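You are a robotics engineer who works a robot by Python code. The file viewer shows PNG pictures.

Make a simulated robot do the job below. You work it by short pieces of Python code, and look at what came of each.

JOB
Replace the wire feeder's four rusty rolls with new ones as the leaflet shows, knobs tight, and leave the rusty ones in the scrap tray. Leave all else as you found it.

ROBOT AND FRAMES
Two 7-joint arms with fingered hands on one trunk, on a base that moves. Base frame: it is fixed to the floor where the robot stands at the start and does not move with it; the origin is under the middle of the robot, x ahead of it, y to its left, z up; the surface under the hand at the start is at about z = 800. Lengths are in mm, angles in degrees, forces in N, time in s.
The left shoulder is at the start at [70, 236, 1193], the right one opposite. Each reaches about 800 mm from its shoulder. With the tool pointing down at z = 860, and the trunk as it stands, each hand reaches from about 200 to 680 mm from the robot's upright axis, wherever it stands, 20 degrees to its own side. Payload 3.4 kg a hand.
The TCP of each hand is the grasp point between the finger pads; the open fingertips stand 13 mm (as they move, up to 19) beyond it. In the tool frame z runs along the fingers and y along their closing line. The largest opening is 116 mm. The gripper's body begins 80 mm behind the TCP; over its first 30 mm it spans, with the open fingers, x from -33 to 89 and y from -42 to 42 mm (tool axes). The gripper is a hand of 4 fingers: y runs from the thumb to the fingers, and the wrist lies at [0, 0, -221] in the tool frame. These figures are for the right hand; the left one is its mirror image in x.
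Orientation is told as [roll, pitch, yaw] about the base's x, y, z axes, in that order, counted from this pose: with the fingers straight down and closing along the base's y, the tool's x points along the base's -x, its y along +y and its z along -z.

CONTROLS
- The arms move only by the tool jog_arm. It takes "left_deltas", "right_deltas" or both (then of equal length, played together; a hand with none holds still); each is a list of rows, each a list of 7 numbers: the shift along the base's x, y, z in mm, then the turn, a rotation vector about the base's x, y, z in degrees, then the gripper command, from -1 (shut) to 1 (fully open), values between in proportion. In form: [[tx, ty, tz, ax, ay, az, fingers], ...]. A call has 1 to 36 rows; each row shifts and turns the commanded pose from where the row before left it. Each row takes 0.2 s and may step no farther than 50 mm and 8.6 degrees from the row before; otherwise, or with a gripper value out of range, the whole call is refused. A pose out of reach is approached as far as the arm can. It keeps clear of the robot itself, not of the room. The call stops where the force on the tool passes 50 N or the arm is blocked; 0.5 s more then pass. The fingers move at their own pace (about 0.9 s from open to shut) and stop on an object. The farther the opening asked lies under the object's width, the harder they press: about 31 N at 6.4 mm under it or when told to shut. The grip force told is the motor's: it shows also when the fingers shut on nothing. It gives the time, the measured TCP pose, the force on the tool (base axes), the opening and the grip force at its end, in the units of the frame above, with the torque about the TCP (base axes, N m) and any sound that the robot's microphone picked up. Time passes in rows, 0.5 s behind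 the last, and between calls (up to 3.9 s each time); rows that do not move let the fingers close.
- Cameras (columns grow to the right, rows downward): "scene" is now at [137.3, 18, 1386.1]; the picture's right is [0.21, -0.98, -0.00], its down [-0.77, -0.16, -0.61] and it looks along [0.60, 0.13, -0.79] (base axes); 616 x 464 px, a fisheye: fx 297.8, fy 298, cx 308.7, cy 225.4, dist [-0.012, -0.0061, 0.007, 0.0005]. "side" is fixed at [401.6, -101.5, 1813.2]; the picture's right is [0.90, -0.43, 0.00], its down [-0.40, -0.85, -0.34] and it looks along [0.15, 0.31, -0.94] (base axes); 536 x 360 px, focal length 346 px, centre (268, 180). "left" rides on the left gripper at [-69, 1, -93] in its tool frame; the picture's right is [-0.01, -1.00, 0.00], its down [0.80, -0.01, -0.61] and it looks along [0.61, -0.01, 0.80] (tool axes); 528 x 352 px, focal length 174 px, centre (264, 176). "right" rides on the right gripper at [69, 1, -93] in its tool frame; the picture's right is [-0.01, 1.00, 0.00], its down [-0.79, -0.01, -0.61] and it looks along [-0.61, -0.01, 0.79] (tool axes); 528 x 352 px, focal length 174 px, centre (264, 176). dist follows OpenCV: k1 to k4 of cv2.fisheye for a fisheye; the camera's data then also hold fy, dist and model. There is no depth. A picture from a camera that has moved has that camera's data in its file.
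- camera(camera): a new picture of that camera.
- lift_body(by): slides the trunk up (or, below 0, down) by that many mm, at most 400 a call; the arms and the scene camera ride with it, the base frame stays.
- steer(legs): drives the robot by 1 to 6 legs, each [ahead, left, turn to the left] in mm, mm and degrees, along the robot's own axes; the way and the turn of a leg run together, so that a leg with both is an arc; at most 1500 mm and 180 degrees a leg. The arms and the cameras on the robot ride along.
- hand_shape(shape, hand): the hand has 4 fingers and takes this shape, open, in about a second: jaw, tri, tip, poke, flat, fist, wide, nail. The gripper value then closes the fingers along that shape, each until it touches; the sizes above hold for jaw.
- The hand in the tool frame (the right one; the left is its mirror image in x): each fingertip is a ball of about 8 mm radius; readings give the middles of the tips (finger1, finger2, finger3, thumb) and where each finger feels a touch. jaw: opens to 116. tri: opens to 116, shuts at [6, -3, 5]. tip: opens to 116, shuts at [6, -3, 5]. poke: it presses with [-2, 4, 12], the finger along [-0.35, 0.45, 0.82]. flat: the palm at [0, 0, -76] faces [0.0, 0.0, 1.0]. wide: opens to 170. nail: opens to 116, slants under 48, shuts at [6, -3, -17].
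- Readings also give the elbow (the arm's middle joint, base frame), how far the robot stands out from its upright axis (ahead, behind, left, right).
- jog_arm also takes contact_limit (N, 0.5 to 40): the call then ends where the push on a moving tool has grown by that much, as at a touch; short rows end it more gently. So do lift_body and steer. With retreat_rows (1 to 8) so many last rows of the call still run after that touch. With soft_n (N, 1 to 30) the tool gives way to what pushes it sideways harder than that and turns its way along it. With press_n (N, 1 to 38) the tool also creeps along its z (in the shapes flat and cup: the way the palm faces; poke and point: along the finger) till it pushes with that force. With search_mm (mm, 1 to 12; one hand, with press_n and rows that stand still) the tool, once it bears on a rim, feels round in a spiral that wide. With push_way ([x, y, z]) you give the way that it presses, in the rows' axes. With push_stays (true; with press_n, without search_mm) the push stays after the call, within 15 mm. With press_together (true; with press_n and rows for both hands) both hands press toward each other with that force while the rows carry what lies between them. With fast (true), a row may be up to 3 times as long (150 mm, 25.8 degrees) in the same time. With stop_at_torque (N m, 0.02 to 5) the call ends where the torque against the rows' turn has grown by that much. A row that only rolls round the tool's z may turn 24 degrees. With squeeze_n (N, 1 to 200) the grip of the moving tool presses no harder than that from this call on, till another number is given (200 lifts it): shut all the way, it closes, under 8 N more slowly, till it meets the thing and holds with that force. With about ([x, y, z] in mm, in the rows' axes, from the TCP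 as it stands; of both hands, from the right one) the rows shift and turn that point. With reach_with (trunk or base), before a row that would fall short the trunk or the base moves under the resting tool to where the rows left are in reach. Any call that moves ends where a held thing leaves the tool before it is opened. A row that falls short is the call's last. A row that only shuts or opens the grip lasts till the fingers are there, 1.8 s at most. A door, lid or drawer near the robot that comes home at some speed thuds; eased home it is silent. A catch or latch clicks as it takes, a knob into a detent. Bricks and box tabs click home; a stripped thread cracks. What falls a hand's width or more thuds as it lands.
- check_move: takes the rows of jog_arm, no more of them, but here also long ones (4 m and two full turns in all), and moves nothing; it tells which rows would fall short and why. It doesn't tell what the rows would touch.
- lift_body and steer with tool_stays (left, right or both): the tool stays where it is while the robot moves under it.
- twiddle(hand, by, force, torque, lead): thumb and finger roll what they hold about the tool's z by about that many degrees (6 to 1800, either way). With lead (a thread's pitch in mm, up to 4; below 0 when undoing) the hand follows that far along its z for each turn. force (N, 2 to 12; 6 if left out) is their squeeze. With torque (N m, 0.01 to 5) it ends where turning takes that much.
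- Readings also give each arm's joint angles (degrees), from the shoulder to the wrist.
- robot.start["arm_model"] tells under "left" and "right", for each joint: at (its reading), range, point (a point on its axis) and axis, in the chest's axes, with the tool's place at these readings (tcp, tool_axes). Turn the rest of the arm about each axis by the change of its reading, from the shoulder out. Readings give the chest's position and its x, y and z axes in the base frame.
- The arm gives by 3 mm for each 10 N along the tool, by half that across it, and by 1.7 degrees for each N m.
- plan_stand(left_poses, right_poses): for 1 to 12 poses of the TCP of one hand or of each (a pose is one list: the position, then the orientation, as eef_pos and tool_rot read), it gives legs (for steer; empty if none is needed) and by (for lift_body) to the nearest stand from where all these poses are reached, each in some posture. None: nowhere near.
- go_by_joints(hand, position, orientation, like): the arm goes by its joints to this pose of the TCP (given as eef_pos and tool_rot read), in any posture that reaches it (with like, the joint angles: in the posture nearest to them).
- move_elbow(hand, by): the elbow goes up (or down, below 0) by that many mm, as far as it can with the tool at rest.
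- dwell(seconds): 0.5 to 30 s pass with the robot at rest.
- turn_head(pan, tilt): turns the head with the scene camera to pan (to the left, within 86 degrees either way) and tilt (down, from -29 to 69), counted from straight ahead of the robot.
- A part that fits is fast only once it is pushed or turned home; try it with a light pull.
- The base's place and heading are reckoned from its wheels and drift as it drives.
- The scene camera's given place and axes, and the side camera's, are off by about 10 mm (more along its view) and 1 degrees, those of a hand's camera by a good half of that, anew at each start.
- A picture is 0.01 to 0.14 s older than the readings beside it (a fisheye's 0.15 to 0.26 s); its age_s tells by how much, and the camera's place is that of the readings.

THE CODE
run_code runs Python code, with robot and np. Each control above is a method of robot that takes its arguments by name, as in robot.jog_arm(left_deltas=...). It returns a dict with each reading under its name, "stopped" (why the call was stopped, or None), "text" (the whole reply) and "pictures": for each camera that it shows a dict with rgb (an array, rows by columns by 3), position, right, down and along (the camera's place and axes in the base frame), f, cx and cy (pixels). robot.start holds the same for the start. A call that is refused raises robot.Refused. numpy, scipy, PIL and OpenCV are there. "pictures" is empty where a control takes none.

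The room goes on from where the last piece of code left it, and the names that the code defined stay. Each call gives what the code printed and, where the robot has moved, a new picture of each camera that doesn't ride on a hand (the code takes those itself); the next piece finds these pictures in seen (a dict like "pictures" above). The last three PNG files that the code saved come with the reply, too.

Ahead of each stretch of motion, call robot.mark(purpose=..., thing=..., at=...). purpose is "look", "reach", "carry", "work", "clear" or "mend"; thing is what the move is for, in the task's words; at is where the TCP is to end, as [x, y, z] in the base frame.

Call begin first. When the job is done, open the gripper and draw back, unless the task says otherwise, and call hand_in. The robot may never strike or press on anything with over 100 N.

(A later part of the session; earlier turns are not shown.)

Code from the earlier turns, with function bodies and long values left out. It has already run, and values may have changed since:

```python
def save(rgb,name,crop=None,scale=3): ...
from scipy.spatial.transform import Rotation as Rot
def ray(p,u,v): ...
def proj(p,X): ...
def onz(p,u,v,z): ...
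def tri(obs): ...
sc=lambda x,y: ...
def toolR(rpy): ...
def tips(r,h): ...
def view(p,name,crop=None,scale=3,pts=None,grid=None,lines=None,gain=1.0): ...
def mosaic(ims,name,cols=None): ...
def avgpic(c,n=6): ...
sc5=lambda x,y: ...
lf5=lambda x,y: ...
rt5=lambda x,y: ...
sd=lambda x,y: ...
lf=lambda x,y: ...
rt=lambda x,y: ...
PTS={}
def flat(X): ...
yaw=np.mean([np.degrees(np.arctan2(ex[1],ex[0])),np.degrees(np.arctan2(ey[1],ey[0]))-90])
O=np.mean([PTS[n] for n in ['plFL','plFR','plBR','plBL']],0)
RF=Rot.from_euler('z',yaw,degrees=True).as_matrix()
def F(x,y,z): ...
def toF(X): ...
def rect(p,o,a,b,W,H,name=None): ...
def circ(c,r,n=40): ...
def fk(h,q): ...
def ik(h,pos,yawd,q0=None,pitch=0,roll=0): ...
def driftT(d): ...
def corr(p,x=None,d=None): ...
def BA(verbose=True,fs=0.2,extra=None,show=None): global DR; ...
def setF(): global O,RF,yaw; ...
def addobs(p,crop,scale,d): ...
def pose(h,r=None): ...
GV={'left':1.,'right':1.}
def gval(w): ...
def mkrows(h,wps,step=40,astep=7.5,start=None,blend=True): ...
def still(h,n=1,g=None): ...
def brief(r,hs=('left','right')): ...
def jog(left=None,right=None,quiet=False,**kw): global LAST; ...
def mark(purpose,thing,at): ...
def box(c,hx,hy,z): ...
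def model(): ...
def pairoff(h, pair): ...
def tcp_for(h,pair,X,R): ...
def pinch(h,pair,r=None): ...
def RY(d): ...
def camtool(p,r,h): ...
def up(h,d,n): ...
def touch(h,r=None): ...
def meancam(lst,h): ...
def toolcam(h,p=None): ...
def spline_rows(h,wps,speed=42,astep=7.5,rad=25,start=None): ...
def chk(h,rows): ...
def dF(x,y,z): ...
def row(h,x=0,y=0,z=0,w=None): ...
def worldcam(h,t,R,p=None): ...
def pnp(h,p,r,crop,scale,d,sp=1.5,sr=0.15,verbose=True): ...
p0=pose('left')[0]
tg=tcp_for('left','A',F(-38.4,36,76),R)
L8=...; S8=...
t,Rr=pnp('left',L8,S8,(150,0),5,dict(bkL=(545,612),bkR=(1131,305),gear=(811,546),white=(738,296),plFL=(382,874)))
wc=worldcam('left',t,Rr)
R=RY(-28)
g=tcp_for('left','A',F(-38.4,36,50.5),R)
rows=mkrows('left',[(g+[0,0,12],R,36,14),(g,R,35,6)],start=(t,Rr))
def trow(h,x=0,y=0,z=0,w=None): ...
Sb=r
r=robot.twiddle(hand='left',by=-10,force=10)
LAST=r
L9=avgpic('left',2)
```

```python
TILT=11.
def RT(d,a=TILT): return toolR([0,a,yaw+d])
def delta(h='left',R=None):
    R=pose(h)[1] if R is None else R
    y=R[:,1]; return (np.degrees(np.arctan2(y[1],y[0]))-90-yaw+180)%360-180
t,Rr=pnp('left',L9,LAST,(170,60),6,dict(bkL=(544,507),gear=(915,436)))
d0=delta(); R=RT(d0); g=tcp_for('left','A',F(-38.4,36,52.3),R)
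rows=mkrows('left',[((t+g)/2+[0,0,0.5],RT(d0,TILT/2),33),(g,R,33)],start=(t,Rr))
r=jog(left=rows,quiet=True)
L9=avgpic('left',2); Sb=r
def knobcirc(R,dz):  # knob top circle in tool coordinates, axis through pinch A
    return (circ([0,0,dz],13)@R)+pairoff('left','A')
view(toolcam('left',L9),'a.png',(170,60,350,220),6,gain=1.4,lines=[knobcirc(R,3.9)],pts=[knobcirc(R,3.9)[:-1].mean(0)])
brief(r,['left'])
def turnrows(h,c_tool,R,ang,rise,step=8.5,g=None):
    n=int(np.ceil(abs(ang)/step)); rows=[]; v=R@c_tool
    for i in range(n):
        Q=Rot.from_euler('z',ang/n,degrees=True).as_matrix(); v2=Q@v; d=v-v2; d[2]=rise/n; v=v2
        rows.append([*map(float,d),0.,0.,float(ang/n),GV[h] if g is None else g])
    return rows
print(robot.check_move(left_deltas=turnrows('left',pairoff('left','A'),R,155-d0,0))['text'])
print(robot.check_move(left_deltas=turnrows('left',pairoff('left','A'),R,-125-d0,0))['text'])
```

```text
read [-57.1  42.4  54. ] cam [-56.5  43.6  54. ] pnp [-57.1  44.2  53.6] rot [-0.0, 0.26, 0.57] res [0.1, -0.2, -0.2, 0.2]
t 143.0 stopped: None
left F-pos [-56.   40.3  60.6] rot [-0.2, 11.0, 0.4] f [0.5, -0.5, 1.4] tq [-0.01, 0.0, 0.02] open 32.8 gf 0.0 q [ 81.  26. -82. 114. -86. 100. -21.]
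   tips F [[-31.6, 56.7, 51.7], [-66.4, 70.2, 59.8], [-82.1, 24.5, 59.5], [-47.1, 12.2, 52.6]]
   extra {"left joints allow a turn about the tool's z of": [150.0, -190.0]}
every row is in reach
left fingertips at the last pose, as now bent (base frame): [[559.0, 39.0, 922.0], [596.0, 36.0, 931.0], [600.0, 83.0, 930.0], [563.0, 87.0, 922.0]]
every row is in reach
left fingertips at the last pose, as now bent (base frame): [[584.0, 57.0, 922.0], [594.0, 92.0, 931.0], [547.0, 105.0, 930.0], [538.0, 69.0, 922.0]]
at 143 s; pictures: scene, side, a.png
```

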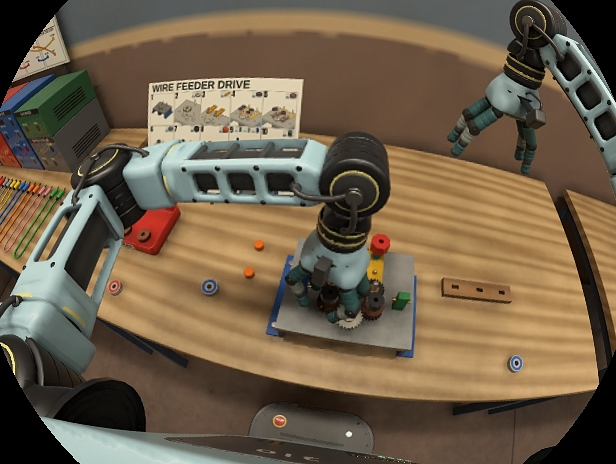

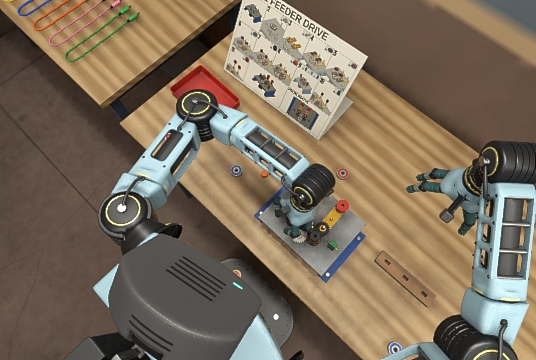

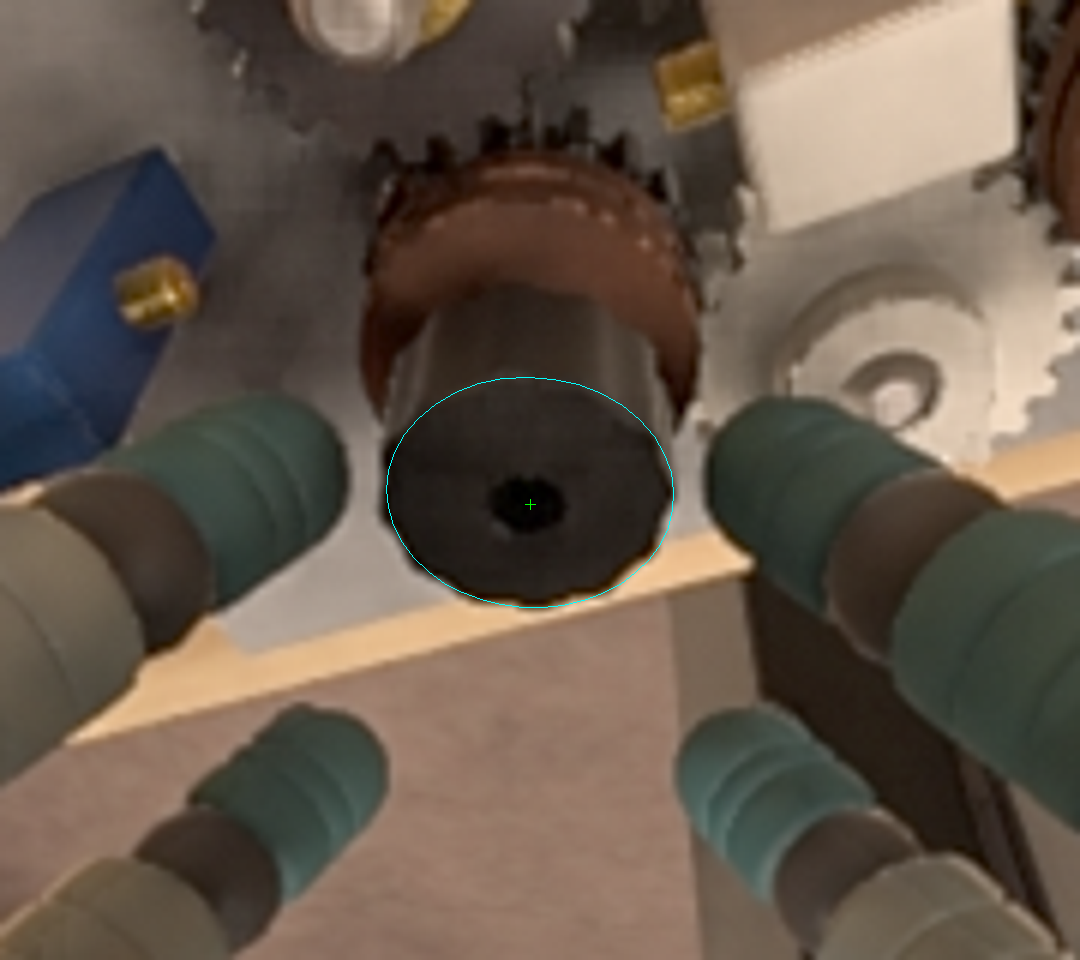

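```python
r=jog(left=still('left',2,-1.),squeeze_n=200); print(r['left_fingertips'])
La=avgpic('left',2)
r=jog(left=turnrows('left',pairoff('left','A'),pose('left')[1],25,0.1,step=6.3)+still('left',2),stop_at_torque=0.8); print(r['left_fingertips'])
Lb=avgpic('left',2)
mosaic([view(p,None,(190,60,330,200),5.5,gain=1.7) for p in(La,Lb)],'a.png')
```

```text
t 144.2 stopped: None
left F-pos [-56.   40.3  60.7] rot [-0.2, 10.9, 0.4] f [0.2, -1.6, -0.3] tq [0.05, -0.01, 0.01] open 18.5 gf 0.2 q [ 81.  26. -82. 114. -86. 100. -21.]
   tips F [[-32.9, 55.1, 53.7], [-70.3, 58.4, 60.5], [-78.2, 37.2, 58.8], [-46.7, 14.8, 52.1]]
   extra {'left_mean force': [0.27, -0.37, 0.07], 'left_touch': [None, None, None, [-18.4, -14.5, 5.0]], 'right_mean force': [0.37, -0.23, -0.12], "left joints allow a turn about the tool's z of": [150.0, -190.0]}
[[-17.7, 21.8, 3.7], [19.2, 12.1, 3.9], [19.1, -10.5, 5.7], [-18.8, -20.8, 5.2]]
t 146.1 stopped: None
left F-pos [-55.8  32.6  60.4] rot [0.2, 11.1, 25.1] f [0.6, -2.3, -1.1] tq [-0.01, 0.06, -0.14] open 15.7 gf 31.1 q [ 80.  28. -81. 115. -85.  97.   3.]
   tips F [[-40.5, 51.7, 53.0], [-74.6, 36.9, 61.7], [-75.4, 26.9, 60.4], [-37.6, 16.0, 52.9]]
   extra {'left_mean force': [1.47, -2.83, -0.23], 'left_touch': [[-19.2, 14.4, 3.9], None, None, [-17.9, -13.3, 3.2]], 'right_mean force': [0.05, 0.11, -0.31], "left joints allow a turn about the tool's z of": [170.0, -170.0]}
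[[-17.9, 17.8, 4.1], [18.3, 5.9, 2.3], [19.6, -4.0, 3.8], [-17.9, -18.0, 4.1]]
at 146 s; pictures: scene, side, a.png
```

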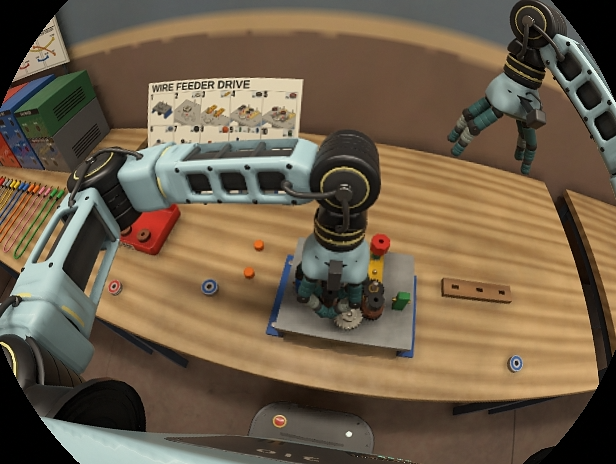

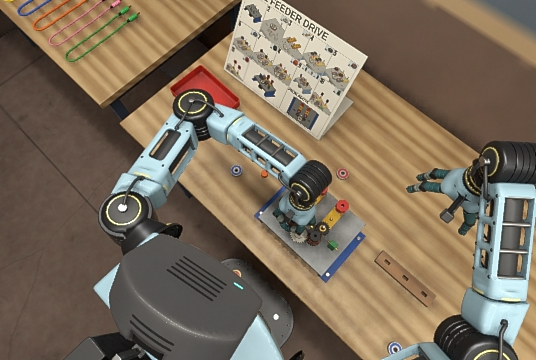

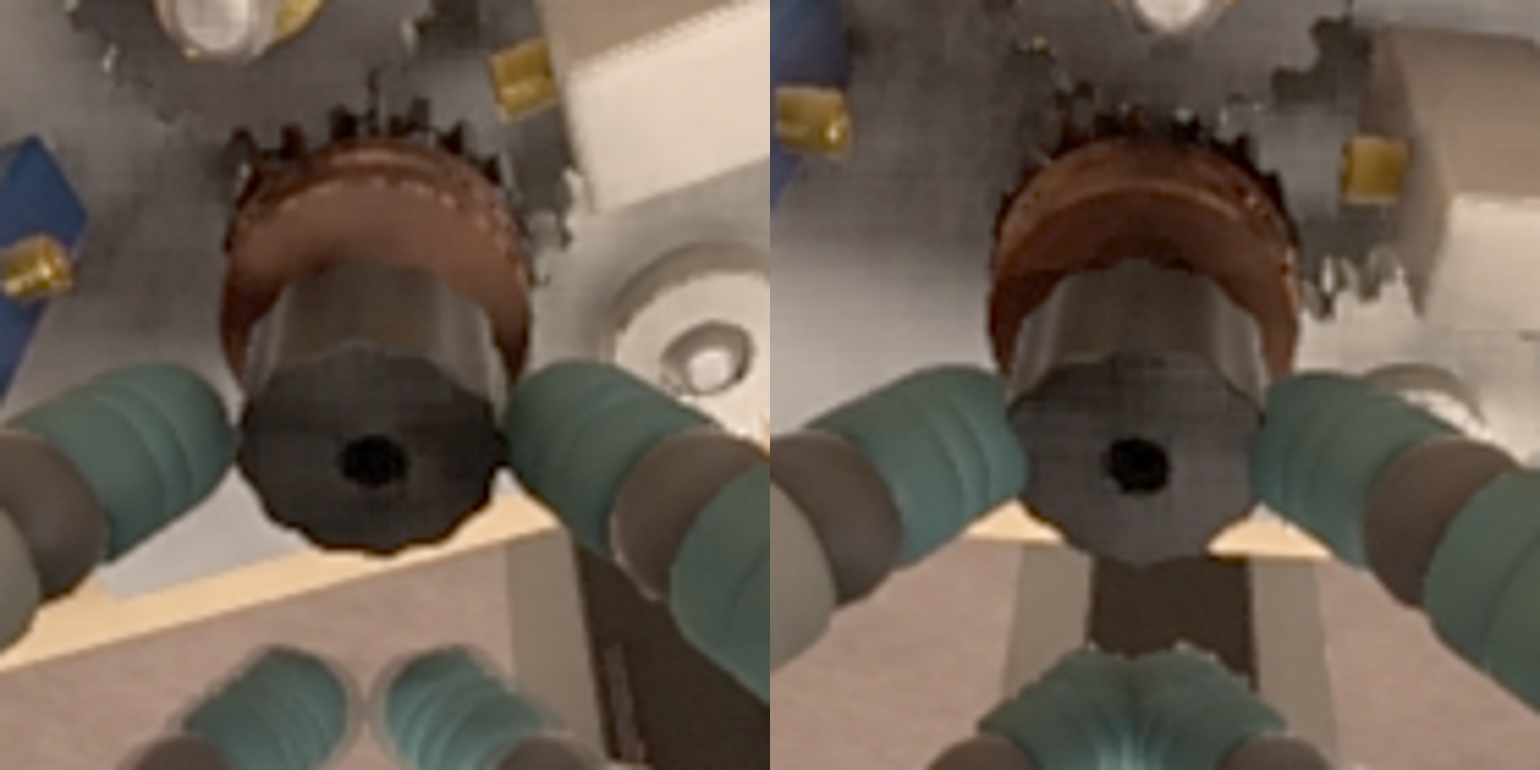

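```python
cA=np.array([-18.4,0.2,4.1])
r=jog(left=turnrows('left',cA,pose('left')[1],75,0.4)+still('left',3),stop_at_torque=0.6); print(r['left_fingertips'])
La=avgpic('left',2)
if not r['stopped'] and np.linalg.norm(r['left_mean force'])<15:
    r=jog(left=turnrows('left',cA,pose('left')[1],75,0.4)+still('left',3),stop_at_torque=0.6); print(r['left_fingertips'])
Lb=avgpic('left',2)
mosaic([view(p,None,(190,60,330,200),5.5,gain=1.7) for p in(La,Lb)],'a.png'); print(delta())
```

```text
t 148.6 stopped: None
left F-pos [-42.9  17.6  60.3] rot [0.3, 10.9, 100.5] f [0.9, -1.5, 0.8] tq [-0.05, 0.02, -0.01] open 15.6 gf 30.7 q [ 79.  33. -81. 122. -94.  87.  78.]
   tips F [[-58.1, 38.8, 53.1], [-51.8, 0.5, 61.5], [-42.4, -2.7, 60.3], [-22.7, 30.9, 53.5]]
   extra {'left_mean force': [0.5, -2.06, 0.17], 'left_touch': [[-19.3, 14.7, 3.9], None, None, [-18.4, -12.6, 3.7]], 'right_mean force': [0.22, 0.06, 0.12], "left joints allow a turn about the tool's z of": [250.0, -90.0]}
[[-19.3, 18.6, 3.7], [18.3, 5.9, 2.3], [19.6, -4.0, 3.8], [-17.5, -17.6, 3.5]]
t 151.1 stopped: None
left F-pos [-23.3  27.2  61.4] rot [0.2, 10.5, 175.5] f [1.8, 0.1, 1.9] tq [-0.03, 0.03, -0.03] open 15.5 gf 30.7 q [  80.   30.  -82.  125. -105.   93.  158.]
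   tips F [[-47.8, 18.0, 54.3], [-9.1, 14.1, 62.5], [-3.5, 22.4, 61.2], [-32.4, 49.9, 55.1]]
   extra {'left_mean force': [1.89, -1.03, 1.43], 'left_touch': [[-19.0, 14.8, 4.0], None, None, [-19.3, -12.8, 4.3]], 'right_mean force': [-0.5, 0.09, -0.29], "left joints allow a turn about the tool's z of": [330.0, -20.0]}
[[-19.3, 18.6, 3.7], [18.3, 5.9, 2.3], [19.6, -4.0, 3.8], [-18.6, -16.8, 2.9]]
155.0967794556418
at 151 s; pictures: scene, side, a.png
```

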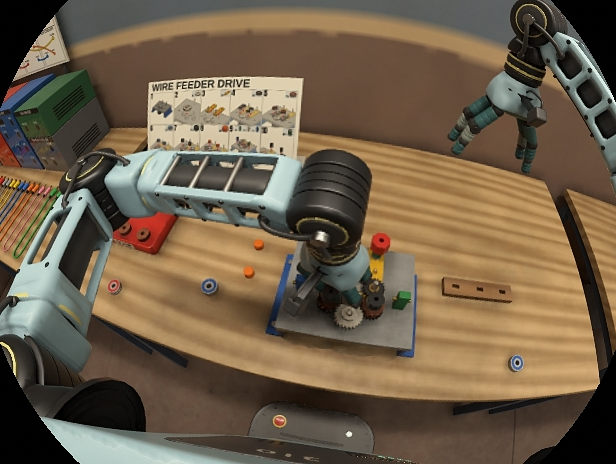

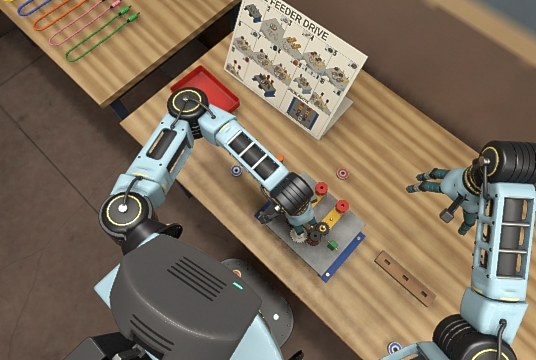

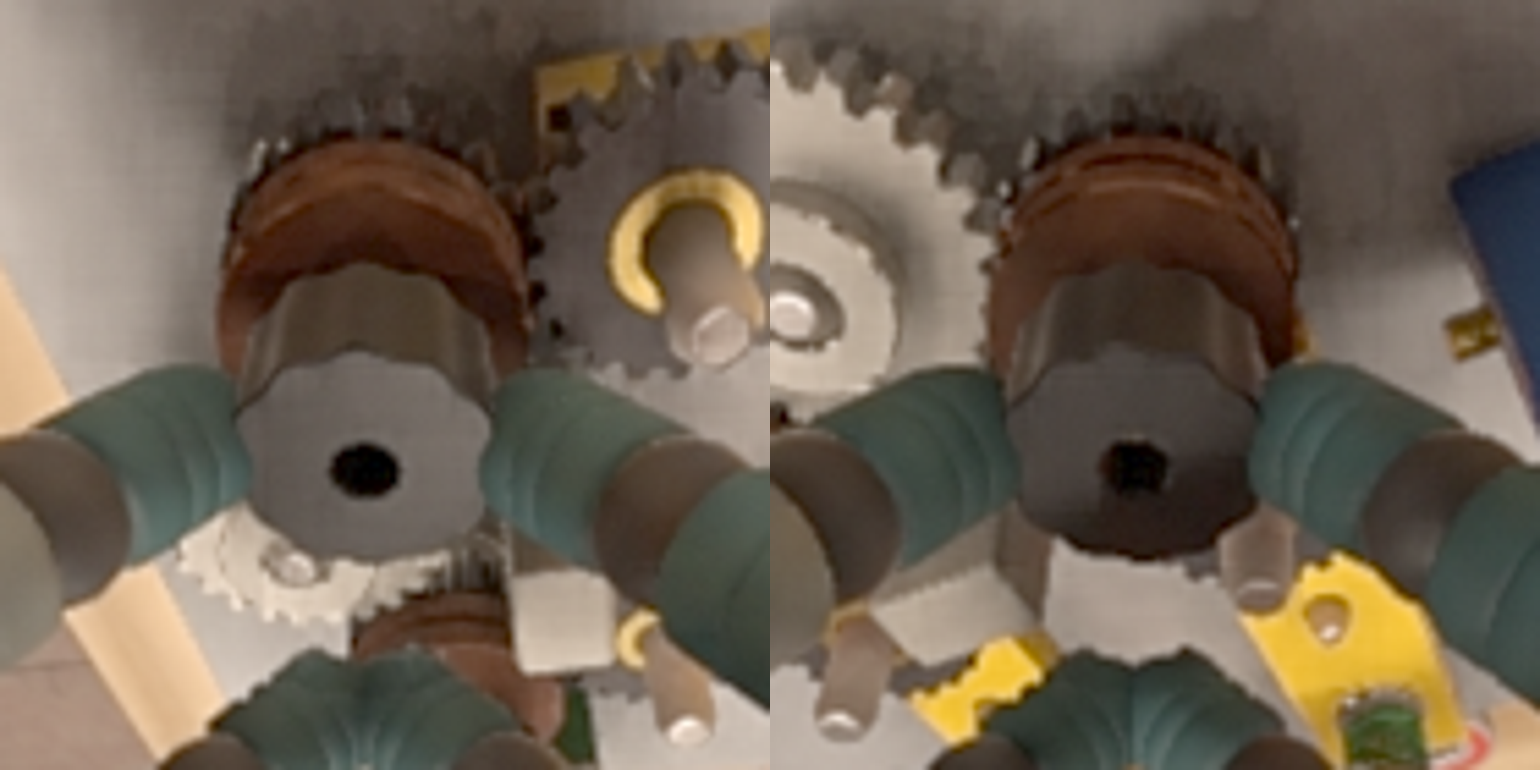

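```python
def grip(h,sq=200,n=4):
    r=jog(**{h:still(h,n,-1.)},squeeze_n=sq,quiet=True)
    want=min(sq,30)*0.85
    for _ in range(3):
        if r[h+'_gripper_force']>=want: break
        r=jog(**{h:still(h,2)},quiet=True)
    return r
def swing(h,c,ang,lift=9,dz=0,w=37):
    """let go, rise, turn back about the knob's axis, sink again"""
    jog(**{h:[row(h,w=w)]},quiet=True)
    R=pose(h)[1]; rows=turnrows(h,c,R,ang,0,step=18)
    rows=[[0,0,float(lift*0.7),0,0,0,GV[h]]]+rows; rows[1][2]+=lift*0.3
    rows+=[[0,0,0,0,0,0,GV[h]],[0,0,float((dz-lift)*.6),0,0,0,GV[h]],[0,0,float((dz-lift)*.4),0,0,0,gval(33)]]
    return jog(**{h:rows},fast=True,quiet=True)
def short(r,h='left'):
    print('t',r['clock'],r['stopped'],'| d',round(delta(h),1),'pinchA',toF(pinch(h,'A')),'f',r.get(h+'_mean force',r[h+'_force']),'tq',r[h+'_torque'],'gf',r[h+'_gripper_force'],'touch',r.get(h+'_touch'),'q',np.round(r[h+'_joint angles']),r.get('heard',''))
cA=np.array([-19.1,0.3,4.3])
mark('work','left black knob',pose('left')[0])
r=swing('left',cA,-280,dz=-0.3); short(r)
La=avgpic('left',2)
r=grip('left'); short(r)
Lb=avgpic('left',2)
mosaic([view(toolcam('left',p),None,(190,60,330,200),5.5,gain=1.7,lines=[knobcirc(pose('left')[1],4.5)]) for p in(La,Lb)],'a.png')
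```

```text
t 157.5 None | d -124.9 pinchA [-38.2  35.2  53.3] f [-0.4, -0.6, 1.1] tq [-0.02, 0.04, 0.01] gf 0.0 touch None q [  91.   24.  -91.  120.  -96.   98. -120.] 
t 159.4 None | d -124.9 pinchA [-36.7  35.8  53.7] f [-0.26, 0.48, 0.2] tq [0.01, -0.01, -0.06] gf 31.0 touch [[-20.0, 13.9, 3.5], None, None, [-20.0, -13.2, 3.8]] q [  91.   24.  -91.  120.  -96.   98. -120.]
at 159 s; pictures: scene, side, a.png
```

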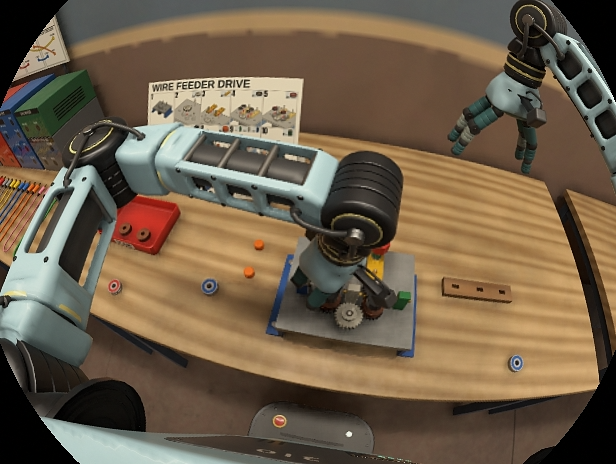

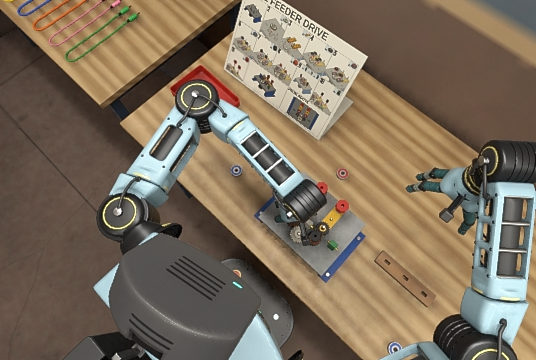

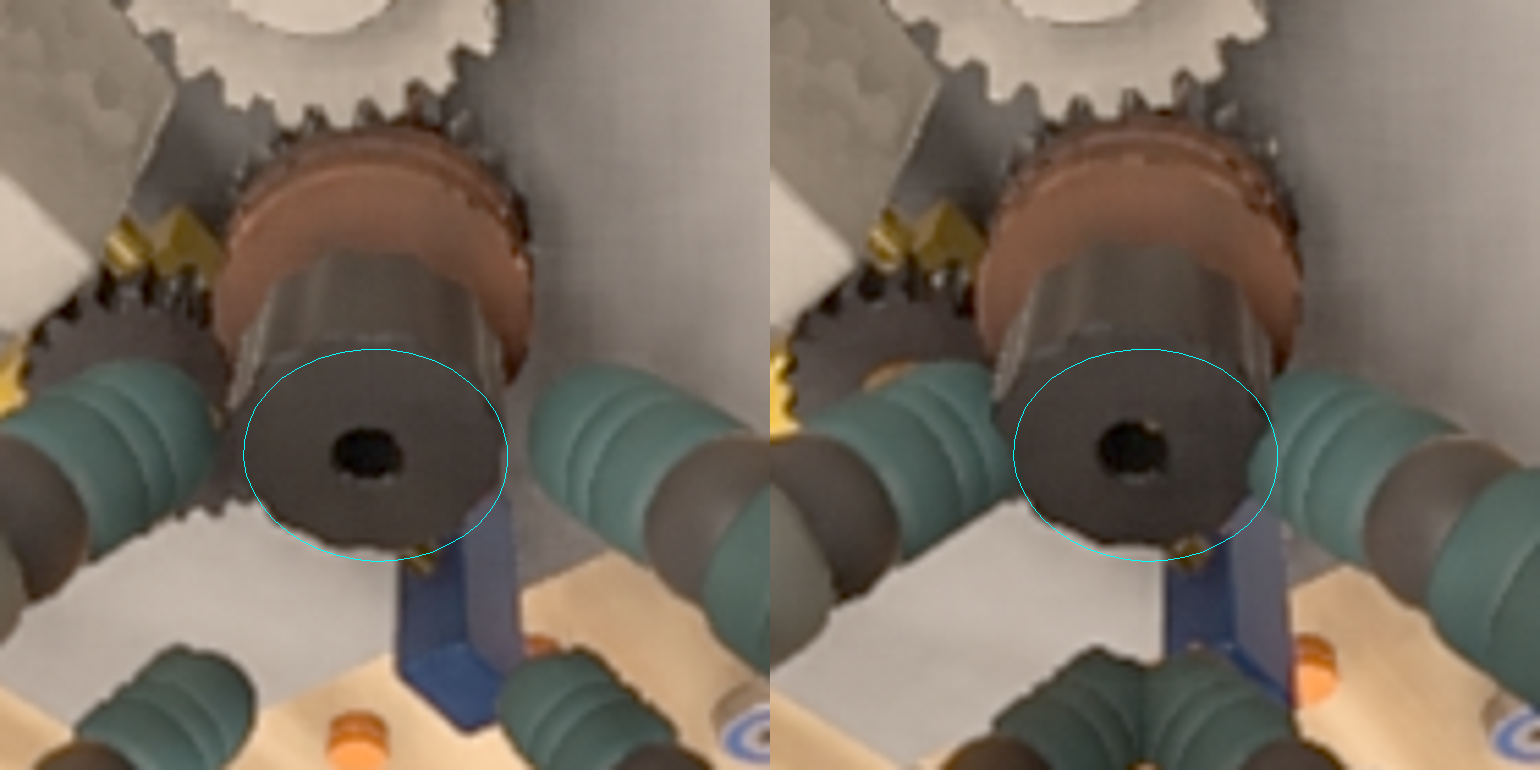

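```python
c=np.array([-20.1,0.7,3.7])
r=jog(left=turnrows('left',c,pose('left')[1],280,2.2)+still('left',3),stop_at_torque=0.6); short(r)
Lb=avgpic('left',2)
view(toolcam('left',Lb),'a.png',(190,60,330,200),5.5,gain=1.7,lines=[knobcirc(pose('left')[1],4.5)])
```

```text
t 166.7 stopped: None
left F-pos [-20.8  25.4  62.8] rot [0.0, 11.1, 175.4] f [1.1, 2.1, -5.9] tq [0.01, -0.13, -0.05] open 15.4 gf 31.3 q [  91.   30.  -90.  125. -100.   86.  160.]
   tips F [[-44.7, 16.3, 55.0], [-5.1, 13.5, 62.5], [-1.4, 21.9, 63.7], [-28.1, 48.7, 55.8]]
   extra {'left_mean force': [1.99, 2.21, -5.74], 'left_touch': [[-19.8, 14.3, 4.3], None, None, [-18.6, -13.7, 2.8]], 'right_mean force': [0.02, 0.49, -0.21], "left joints allow a turn about the tool's z of": [330.0, -10.0]}
t 166.7 None | d 155.0 pinchA [-36.4  32.5  55.4] f [1.99, 2.21, -5.74] tq [0.01, -0.13, -0.05] gf 31.3 touch [[-19.8, 14.3, 4.3], None, None, [-18.6, -13.7, 2.8]] q [  91.   30.  -90.  125. -100.   86.  160.]
at 167 s; pictures: scene, side, a.png
```

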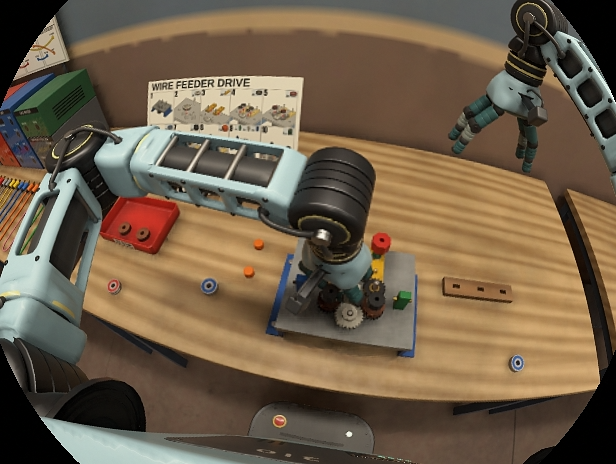

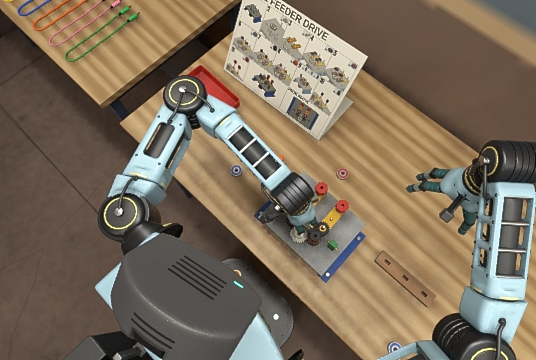

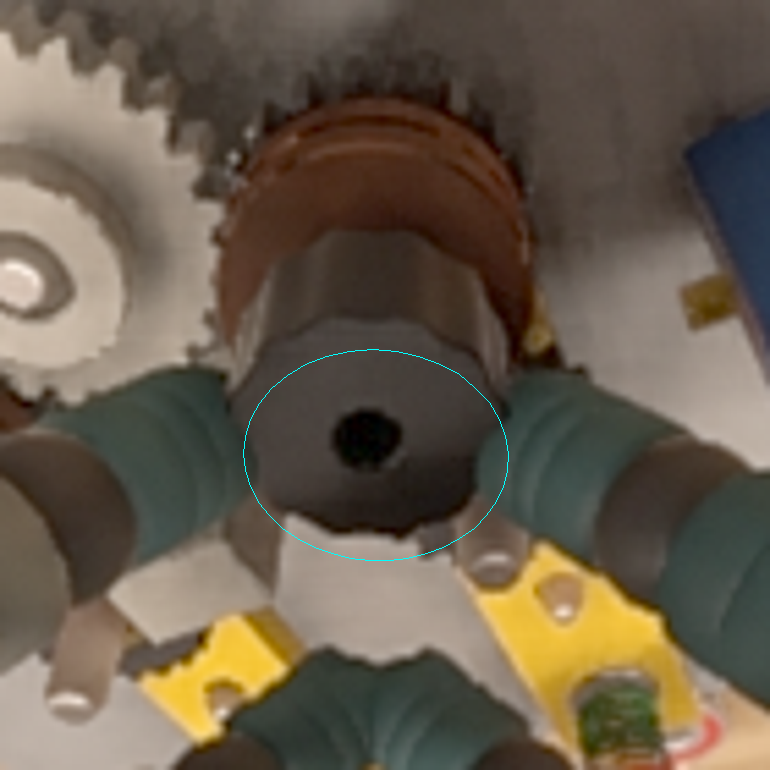

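```python
from scipy import ndimage as ndi
def hole(p,u0=258.3,v0=144,rad=11):
    a=np.asarray(p['rgb'],float).mean(2); a=ndi.gaussian_filter(a,1.2)
    vv,uu=np.mgrid[:a.shape[0],:a.shape[1]]+0.5
    b=ndi.gaussian_filter(a,2.5)-ndi.gaussian_filter(a,7)
    m=np.hypot(uu-u0,vv-v0)<rad
    i=np.argmin(np.where(m,np.log(ndi.gaussian_filter(a,2.5)+8),9e9)); v,u=vv.ravel()[i],uu.ravel()[i]
    for _ in range(3):
        d=np.hypot(uu-u,(vv-v)*1.25); ring=np.percentile(a[(d>8)&(d<11)],30); core=np.percentile(a[d<4],30)
        w=np.clip((ring*0.65+core*0.35-a)/max((ring-core)*0.4,1e-3),0,1)*(d<8.5); u,v=(w*uu).sum()/w.sum(),(w*vv).sum()/w.sum()
    return u,v
def knob_off(p,h,above):
    """sideways offset (base axes) of the knob axis from pinch A, its top being `above` over the pinch"""
    u,v=hole(p); R=pose(h)[1]; wc=worldcam(h,-R@pairoff(h,'A'),R); X=onz(wc,u,v,above); return X*[1,1,0],(u,v)
print(hole(La),hole(Lb))
cA=np.array([-19.6,0.5,4.3])
r=swing('left',cA,-280,dz=-2.6); short(r)
La=avgpic('left',3)
off,uv=knob_off(La,'left',4.8); print(off@RF,uv)
view(toolcam('left',La),'a.png',(150,20,380,220),6,gain=1.7,lines=[knobcirc(pose('left')[1],4.8)],grid=10)
```

```text
(np.float64(256.5714054703787), np.float64(142.4639941185743)) (np.float64(256.73872253601667), np.float64(140.3016713811944))
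t 173.5 None | d -125.1 pinchA [-36.9  36.2  53.7] f [0.0, -0.6, -0.5] tq [-0.03, -0.02, 0.02] gf 0.1 touch None q [  92.   24.  -92.  119.  -94.   98. -120.] 
[-1.5 -2.   0. ] (np.float64(258.50857697481126), np.float64(141.2076766028311))
at 174 s; pictures: scene, side, a.png
```

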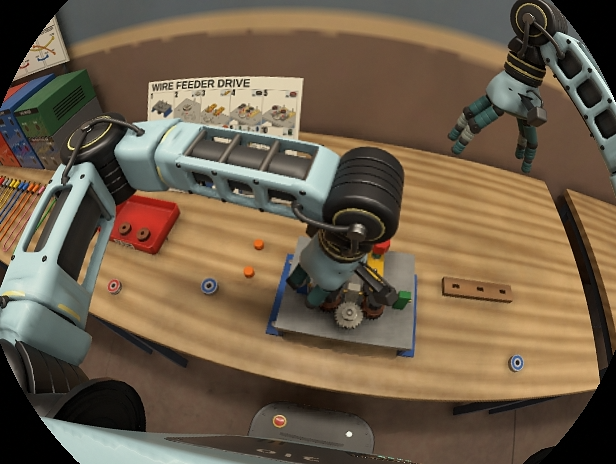

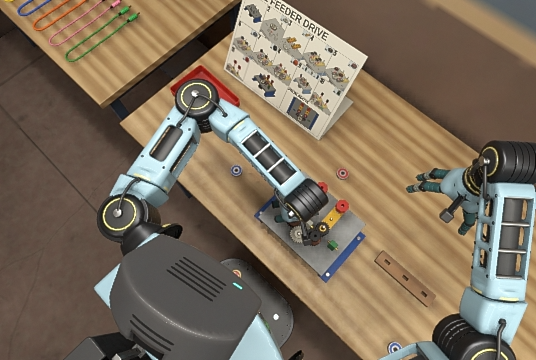

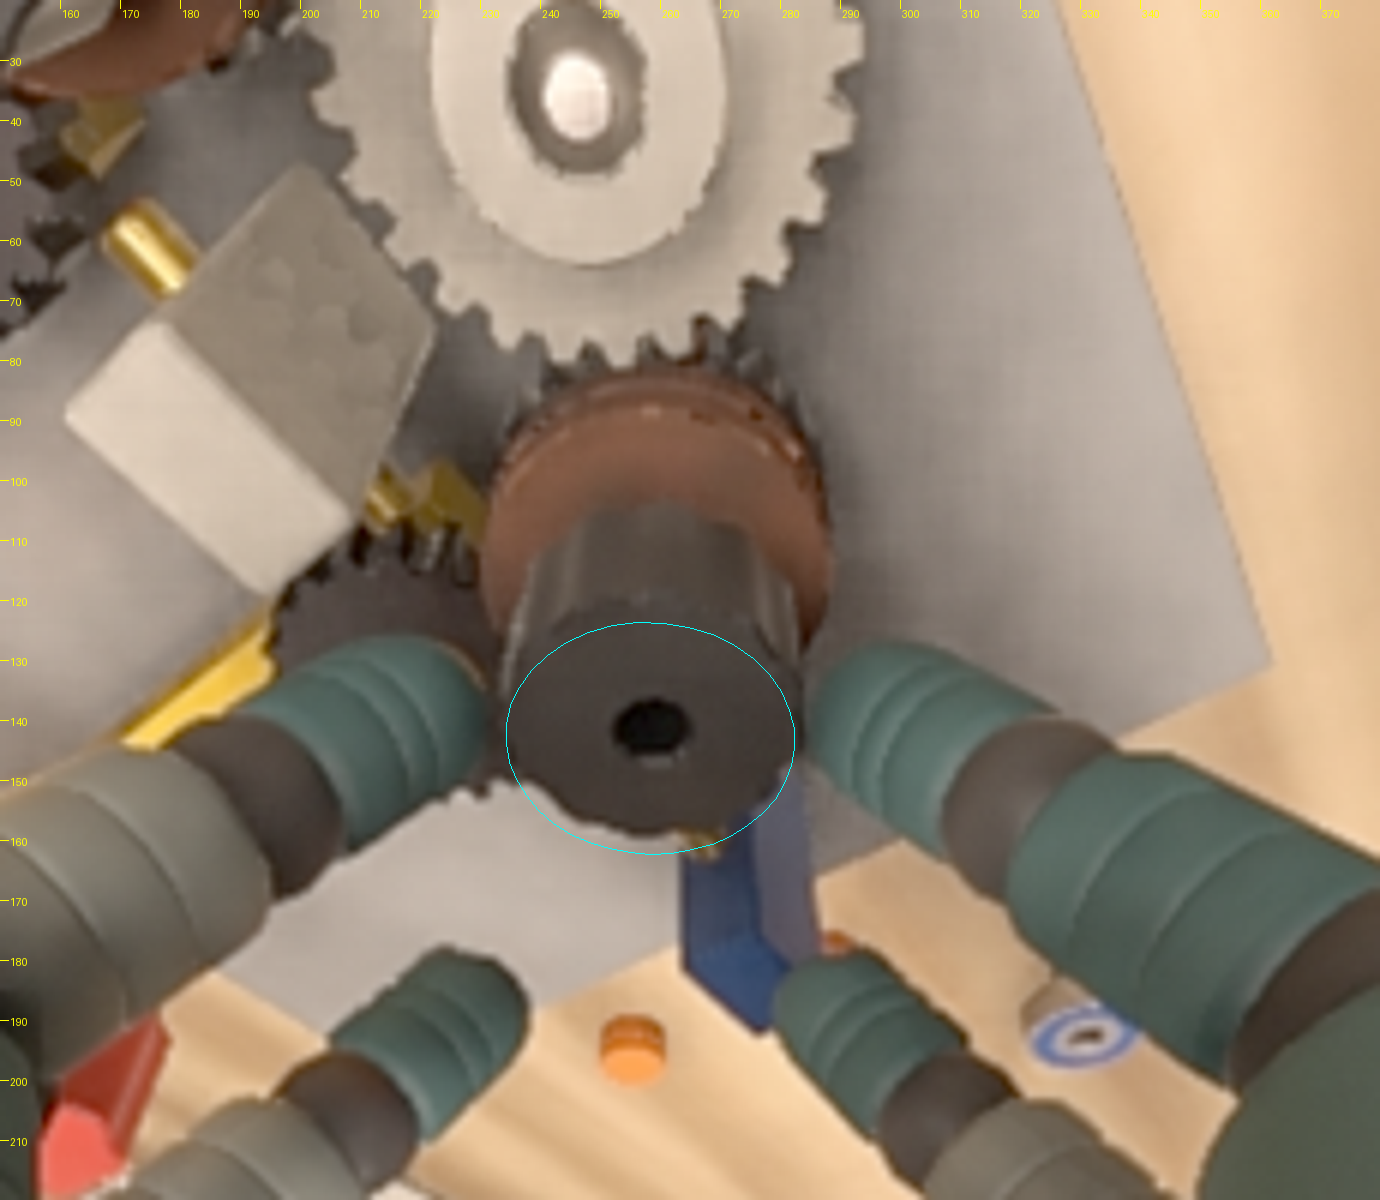

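```python
d=dict(gear=(578,88),plFL=(1275,662)); d[(-26,-9.7,48.2)]=(160,318); d[(-13.6,-9.7,48.2)]=(62,412); d[(-13.6,9.7,48.2)]=(265,596); d[(-26,9.7,48.2)]=(356,520)
t,Rr=pnp('left',La,LAST,(150,20),6,d)
wc=worldcam('left',t,Rr); pa=t+Rr@pairoff('left','A'); print('pinch',toF(pa))
print([toF(onz(wc,*uv,O[2]+z)) for z in(56,57,58,59)])
```

```text
read [-26.7  50.1  61.3] cam [-27.3  50.7  60.8] pnp [-26.2  52.1  62.1] rot [-0.32, 10.68, -104.85] res [0.8, 0.3, -0.3, -0.3, -0.6, -0.7, -0.1, 0.4, -0.1, 0.1, 0.4, -0.0]
pinch [-36.5  37.5  53.7]
[array([-36.9,  36.9,  56. ]), array([-37.4,  36.3,  57. ]), array([-37.9,  35.7,  58. ]), array([-38.3,  35.1,  59. ])]
at 174 s; pictures: none, as the robot has not moved
```

```python
def undo_stroke(h,ang=280,rise=1.7):
    r=grip(h); tc=r.get(h+'_touch')
    c=pairoff(h,'A')*[1,1,0]+[0,0,4.]
    if tc and tc[0] and tc[3]:
        m=(np.array(tc[0])+tc[3])/2; c[:2]=0.4*c[:2]+0.6*m[:2]
    print('   grip',tc)
    r=jog(**{h:turnrows(h,c,pose(h)[1],ang,rise)+still(h,3)},stop_at_torque=0.6,quiet=True); short(r,h)
    return r,c
jog(left=[row('left',-1.6,-1.3,-1.1)],quiet=True)
ims=[]
for k in range(2):
    r,c=undo_stroke('left')
    Lb=avgpic('left',2); print('   hole',hole(Lb)); ims.append(view(Lb,None,(190,60,330,200),5,gain=1.7))
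    if r['stopped'] or r['left_mean force'][2]>-1.2 or k==1: break
    r=swing('left',c,-280,dz=-0.9)
    La=avgpic('left',2); off,uv=knob_off(La,'left',4.8); print('   off',off@RF,uv)
    if np.linalg.norm(off)>0.8: jog(left=[[*map(float,off*0.7),0,0,0,GV['left']]],quiet=True)
mosaic(ims,'a.png')
```

```text
grip [[-18.4, 15.3, 4.8], None, None, [-19.0, -12.8, 4.1]]
t 183.3 None | d 154.5 pinchA [-39.7  35.7  53.7] f [0.23, 6.18, -0.17] tq [0.05, -0.06, -0.13] gf 31.1 touch [[-18.5, 13.1, 4.9], None, None, [-18.7, -13.0, 3.2]] q [ 95.  30. -93. 125. -97.  83. 160.] 
   hole (np.float64(256.63199421580765), np.float64(146.75784914858795))
at 183 s; pictures: scene, side, a.png
```

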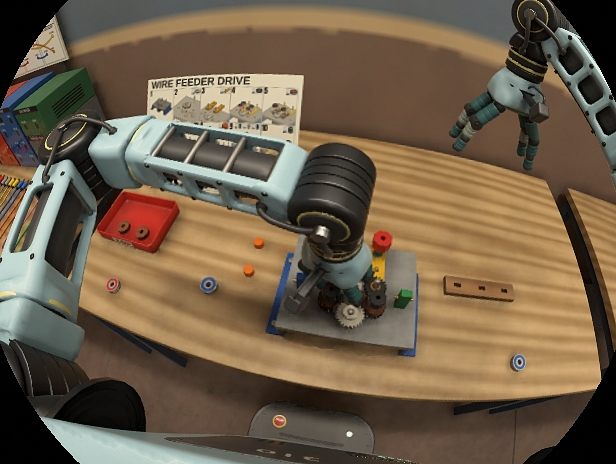

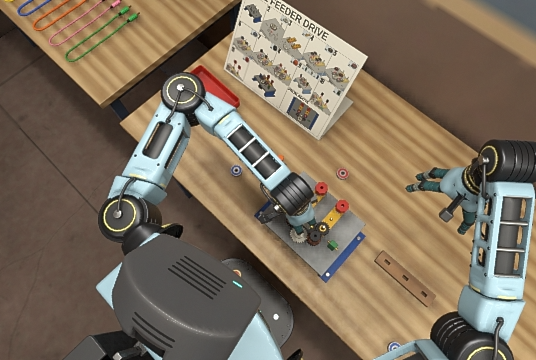

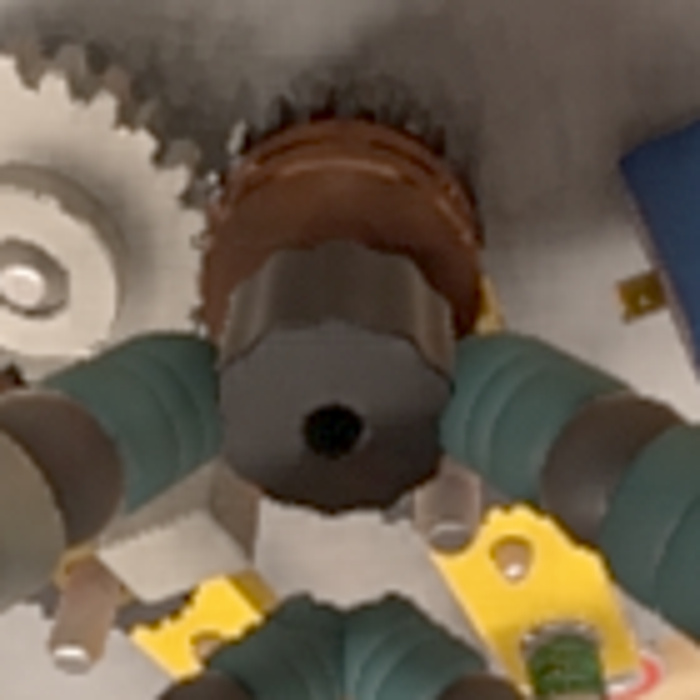

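```python
r=jog(left=[[0,0.6,1.25,0,0,0,-1.],[0,0,1.25,0,0,0,-1.]]+still('left',3),quiet=True); short(r)
Lb=avgpic('left',2); view(Lb,'a.png',(190,60,330,200),5,gain=1.7)
```

```text
t 184.4 None | d 154.5 pinchA [-39.3  35.1  53.7] f [1.63, 5.21, -6.97] tq [0.05, -0.21, -0.15] gf 30.6 touch [[-18.2, 14.6, 4.5], None, None, [-19.3, -13.9, 3.8]] q [ 95.  30. -93. 125. -97.  84. 160.]
at 184 s; pictures: scene, side, a.png
```

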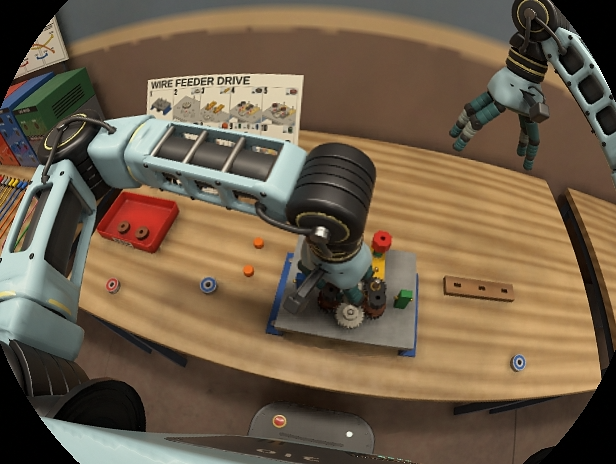

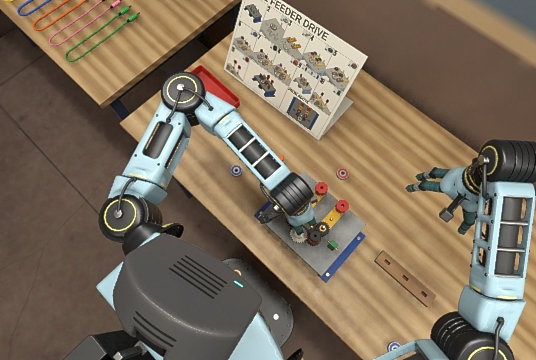

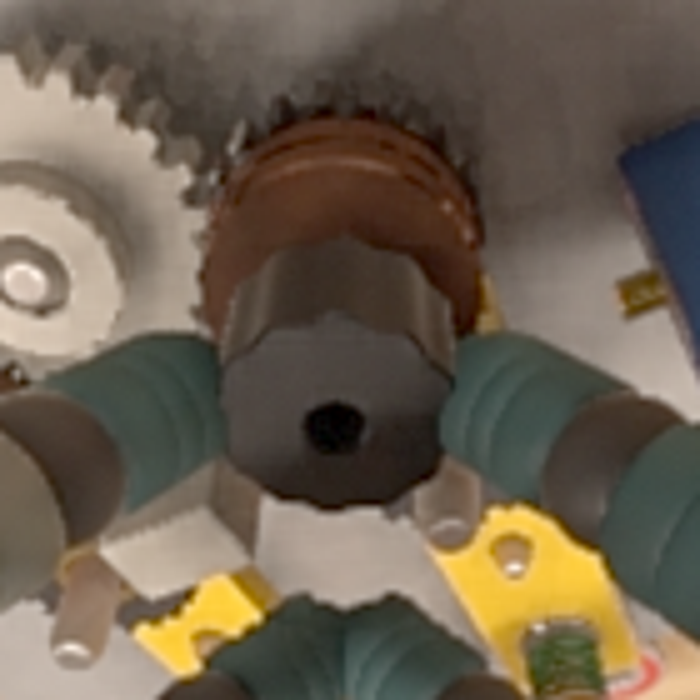

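```python
def undo_stroke(h,ang=280,rise=0.9,pull=2.2):
    r=grip(h); tc=r.get(h+'_touch')
    c=pairoff(h,'A')*[1,1,0]+[0,0,4.]
    if tc and tc[0] and tc[3]:
        m=(np.array(tc[0])+tc[3])/2; c[:2]=0.5*c[:2]+0.5*m[:2]
    print('   grip',tc)
    rows=turnrows(h,c,pose(h)[1],ang,rise)
    for k in range(1,9): rows[-k][2]+=pull/8
    r=jog(**{h:rows+still(h,36-len(rows) if len(rows)>32 else 3)},stop_at_torque=0.6,quiet=True); short(r,h)
    return r,c
def recentre(h,above=5.):
    p=avgpic(h,2); off,uv=knob_off(p,h,above); print('   off',off@RF,np.round(uv,1))
    if 0.9<np.linalg.norm(off)<5: jog(**{h:[[*map(float,off*0.7),0,0,0,GV[h]]]},quiet=True)
    return np.linalg.norm(off)<5
ims=[]; dz=-3.3; turned=710
for k in range(3):
    r=swing('left',c,-280,dz=dz); dz=-2.3
    if not recentre('left'): break
    r,c=undo_stroke('left'); turned+=280
    Lb=avgpic('left',2); print('   hole',np.round(hole(Lb),1),'turned',turned); ims.append(view(Lb,None,(190,60,330,200),3.7,gain=1.7))
    if r['stopped'] or r['left_mean force'][2]>-2: break
mosaic(ims,'a.png')
```

```text
off [1.9 0.1 0. ] [255.7 147.1]
   grip [[-18.5, 14.5, 4.3], None, None, [-17.8, -12.5, 4.2]]
t 201.1 None | d 154.7 pinchA [-39.9  33.8  55.1] f [-3.76, 3.42, -7.3] tq [0.02, -0.15, -0.07] gf 31.2 touch [[-19.3, 14.6, 3.5], None, None, [-18.9, -12.6, 3.9]] q [ 98.  31. -95. 125. -94.  82. 160.] 
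   hole [255.7 146.2] turned 990
   off [ 0.7 -0.1  0. ] [257.3 145.7]
   grip [[-16.9, 14.0, 4.0], None, None, [-17.8, -13.4, 4.2]]
t 217.2 None | d 154.3 pinchA [-41.   35.6  57. ] f [-6.67, -0.51, -4.64] tq [0.0, -0.05, 0.0] gf 30.7 touch [[-16.6, 14.0, 3.9], None, None, [-18.0, -13.0, 3.6]] q [103.  31. -98. 126. -91.  79. 160.] 
   hole [255.8 148.8] turned 1270
   off [-0.6 -0.4  0. ] [258.9 144.2]
   grip [[-17.9, 13.0, 4.1], None, None, [-19.1, -13.3, 4.4]]
t 233.1 None | d 154.5 pinchA [-38.7  35.5  57.7] f [-0.36, -2.25, 0.08] tq [-0.02, 0.02, 0.05] gf 30.7 touch [[-18.3, 12.7, 3.4], None, None, [-18.7, -14.6, 2.6]] q [ 106.   30. -100.  125.  -90.   77.  160.] 
   hole [258.3 146.2] turned 1550
at 233 s; pictures: scene, side, a.png
```

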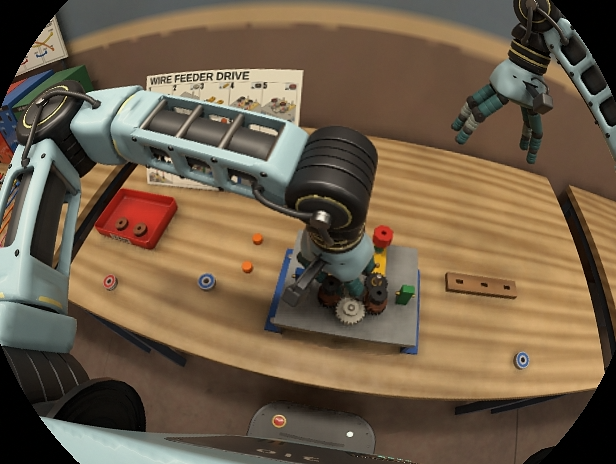

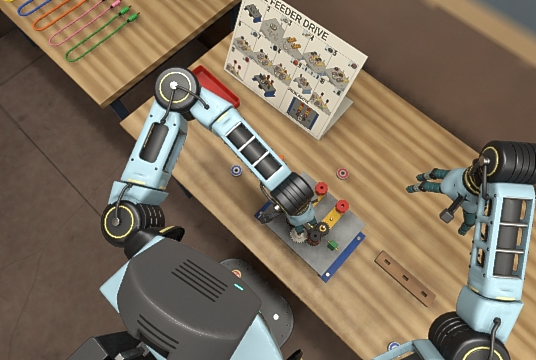

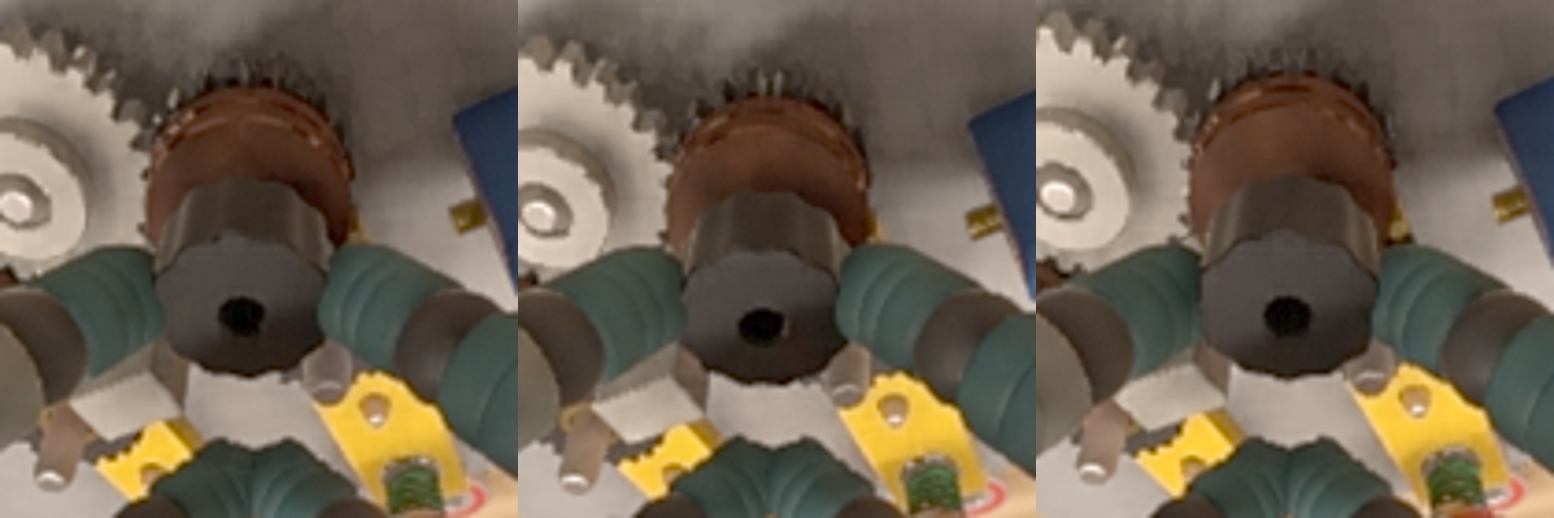

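```python
mark('carry','left black knob',pose('left')[0]+[0,0,18])
r=jog(left=up('left',18,6),contact_limit=5,quiet=True); short(r); print(r['chest position'],r['trunk travel left (down, up)'])
Lb=avgpic('left',3); view(toolcam('left',Lb),'a.png',(150,20,380,220),6,gain=1.7,lines=[knobcirc(pose('left')[1],5.5)],grid=10); Sb=r
```

```text
t 234.8 None | d 154.4 pinchA [-39.6  35.   76.3] f [1.0, 0.4, -0.3] tq [0.01, -0.01, 0.01] gf 31.3 touch [[-17.6, 11.3, 3.8], None, None, [-19.2, -15.0, 3.7]] q [109.  30. -98. 124. -86.  78. 159.] 
[248.0, -90.7, 1129.2] [-638.0, 302.0]
at 235 s; pictures: scene, side, a.png
```

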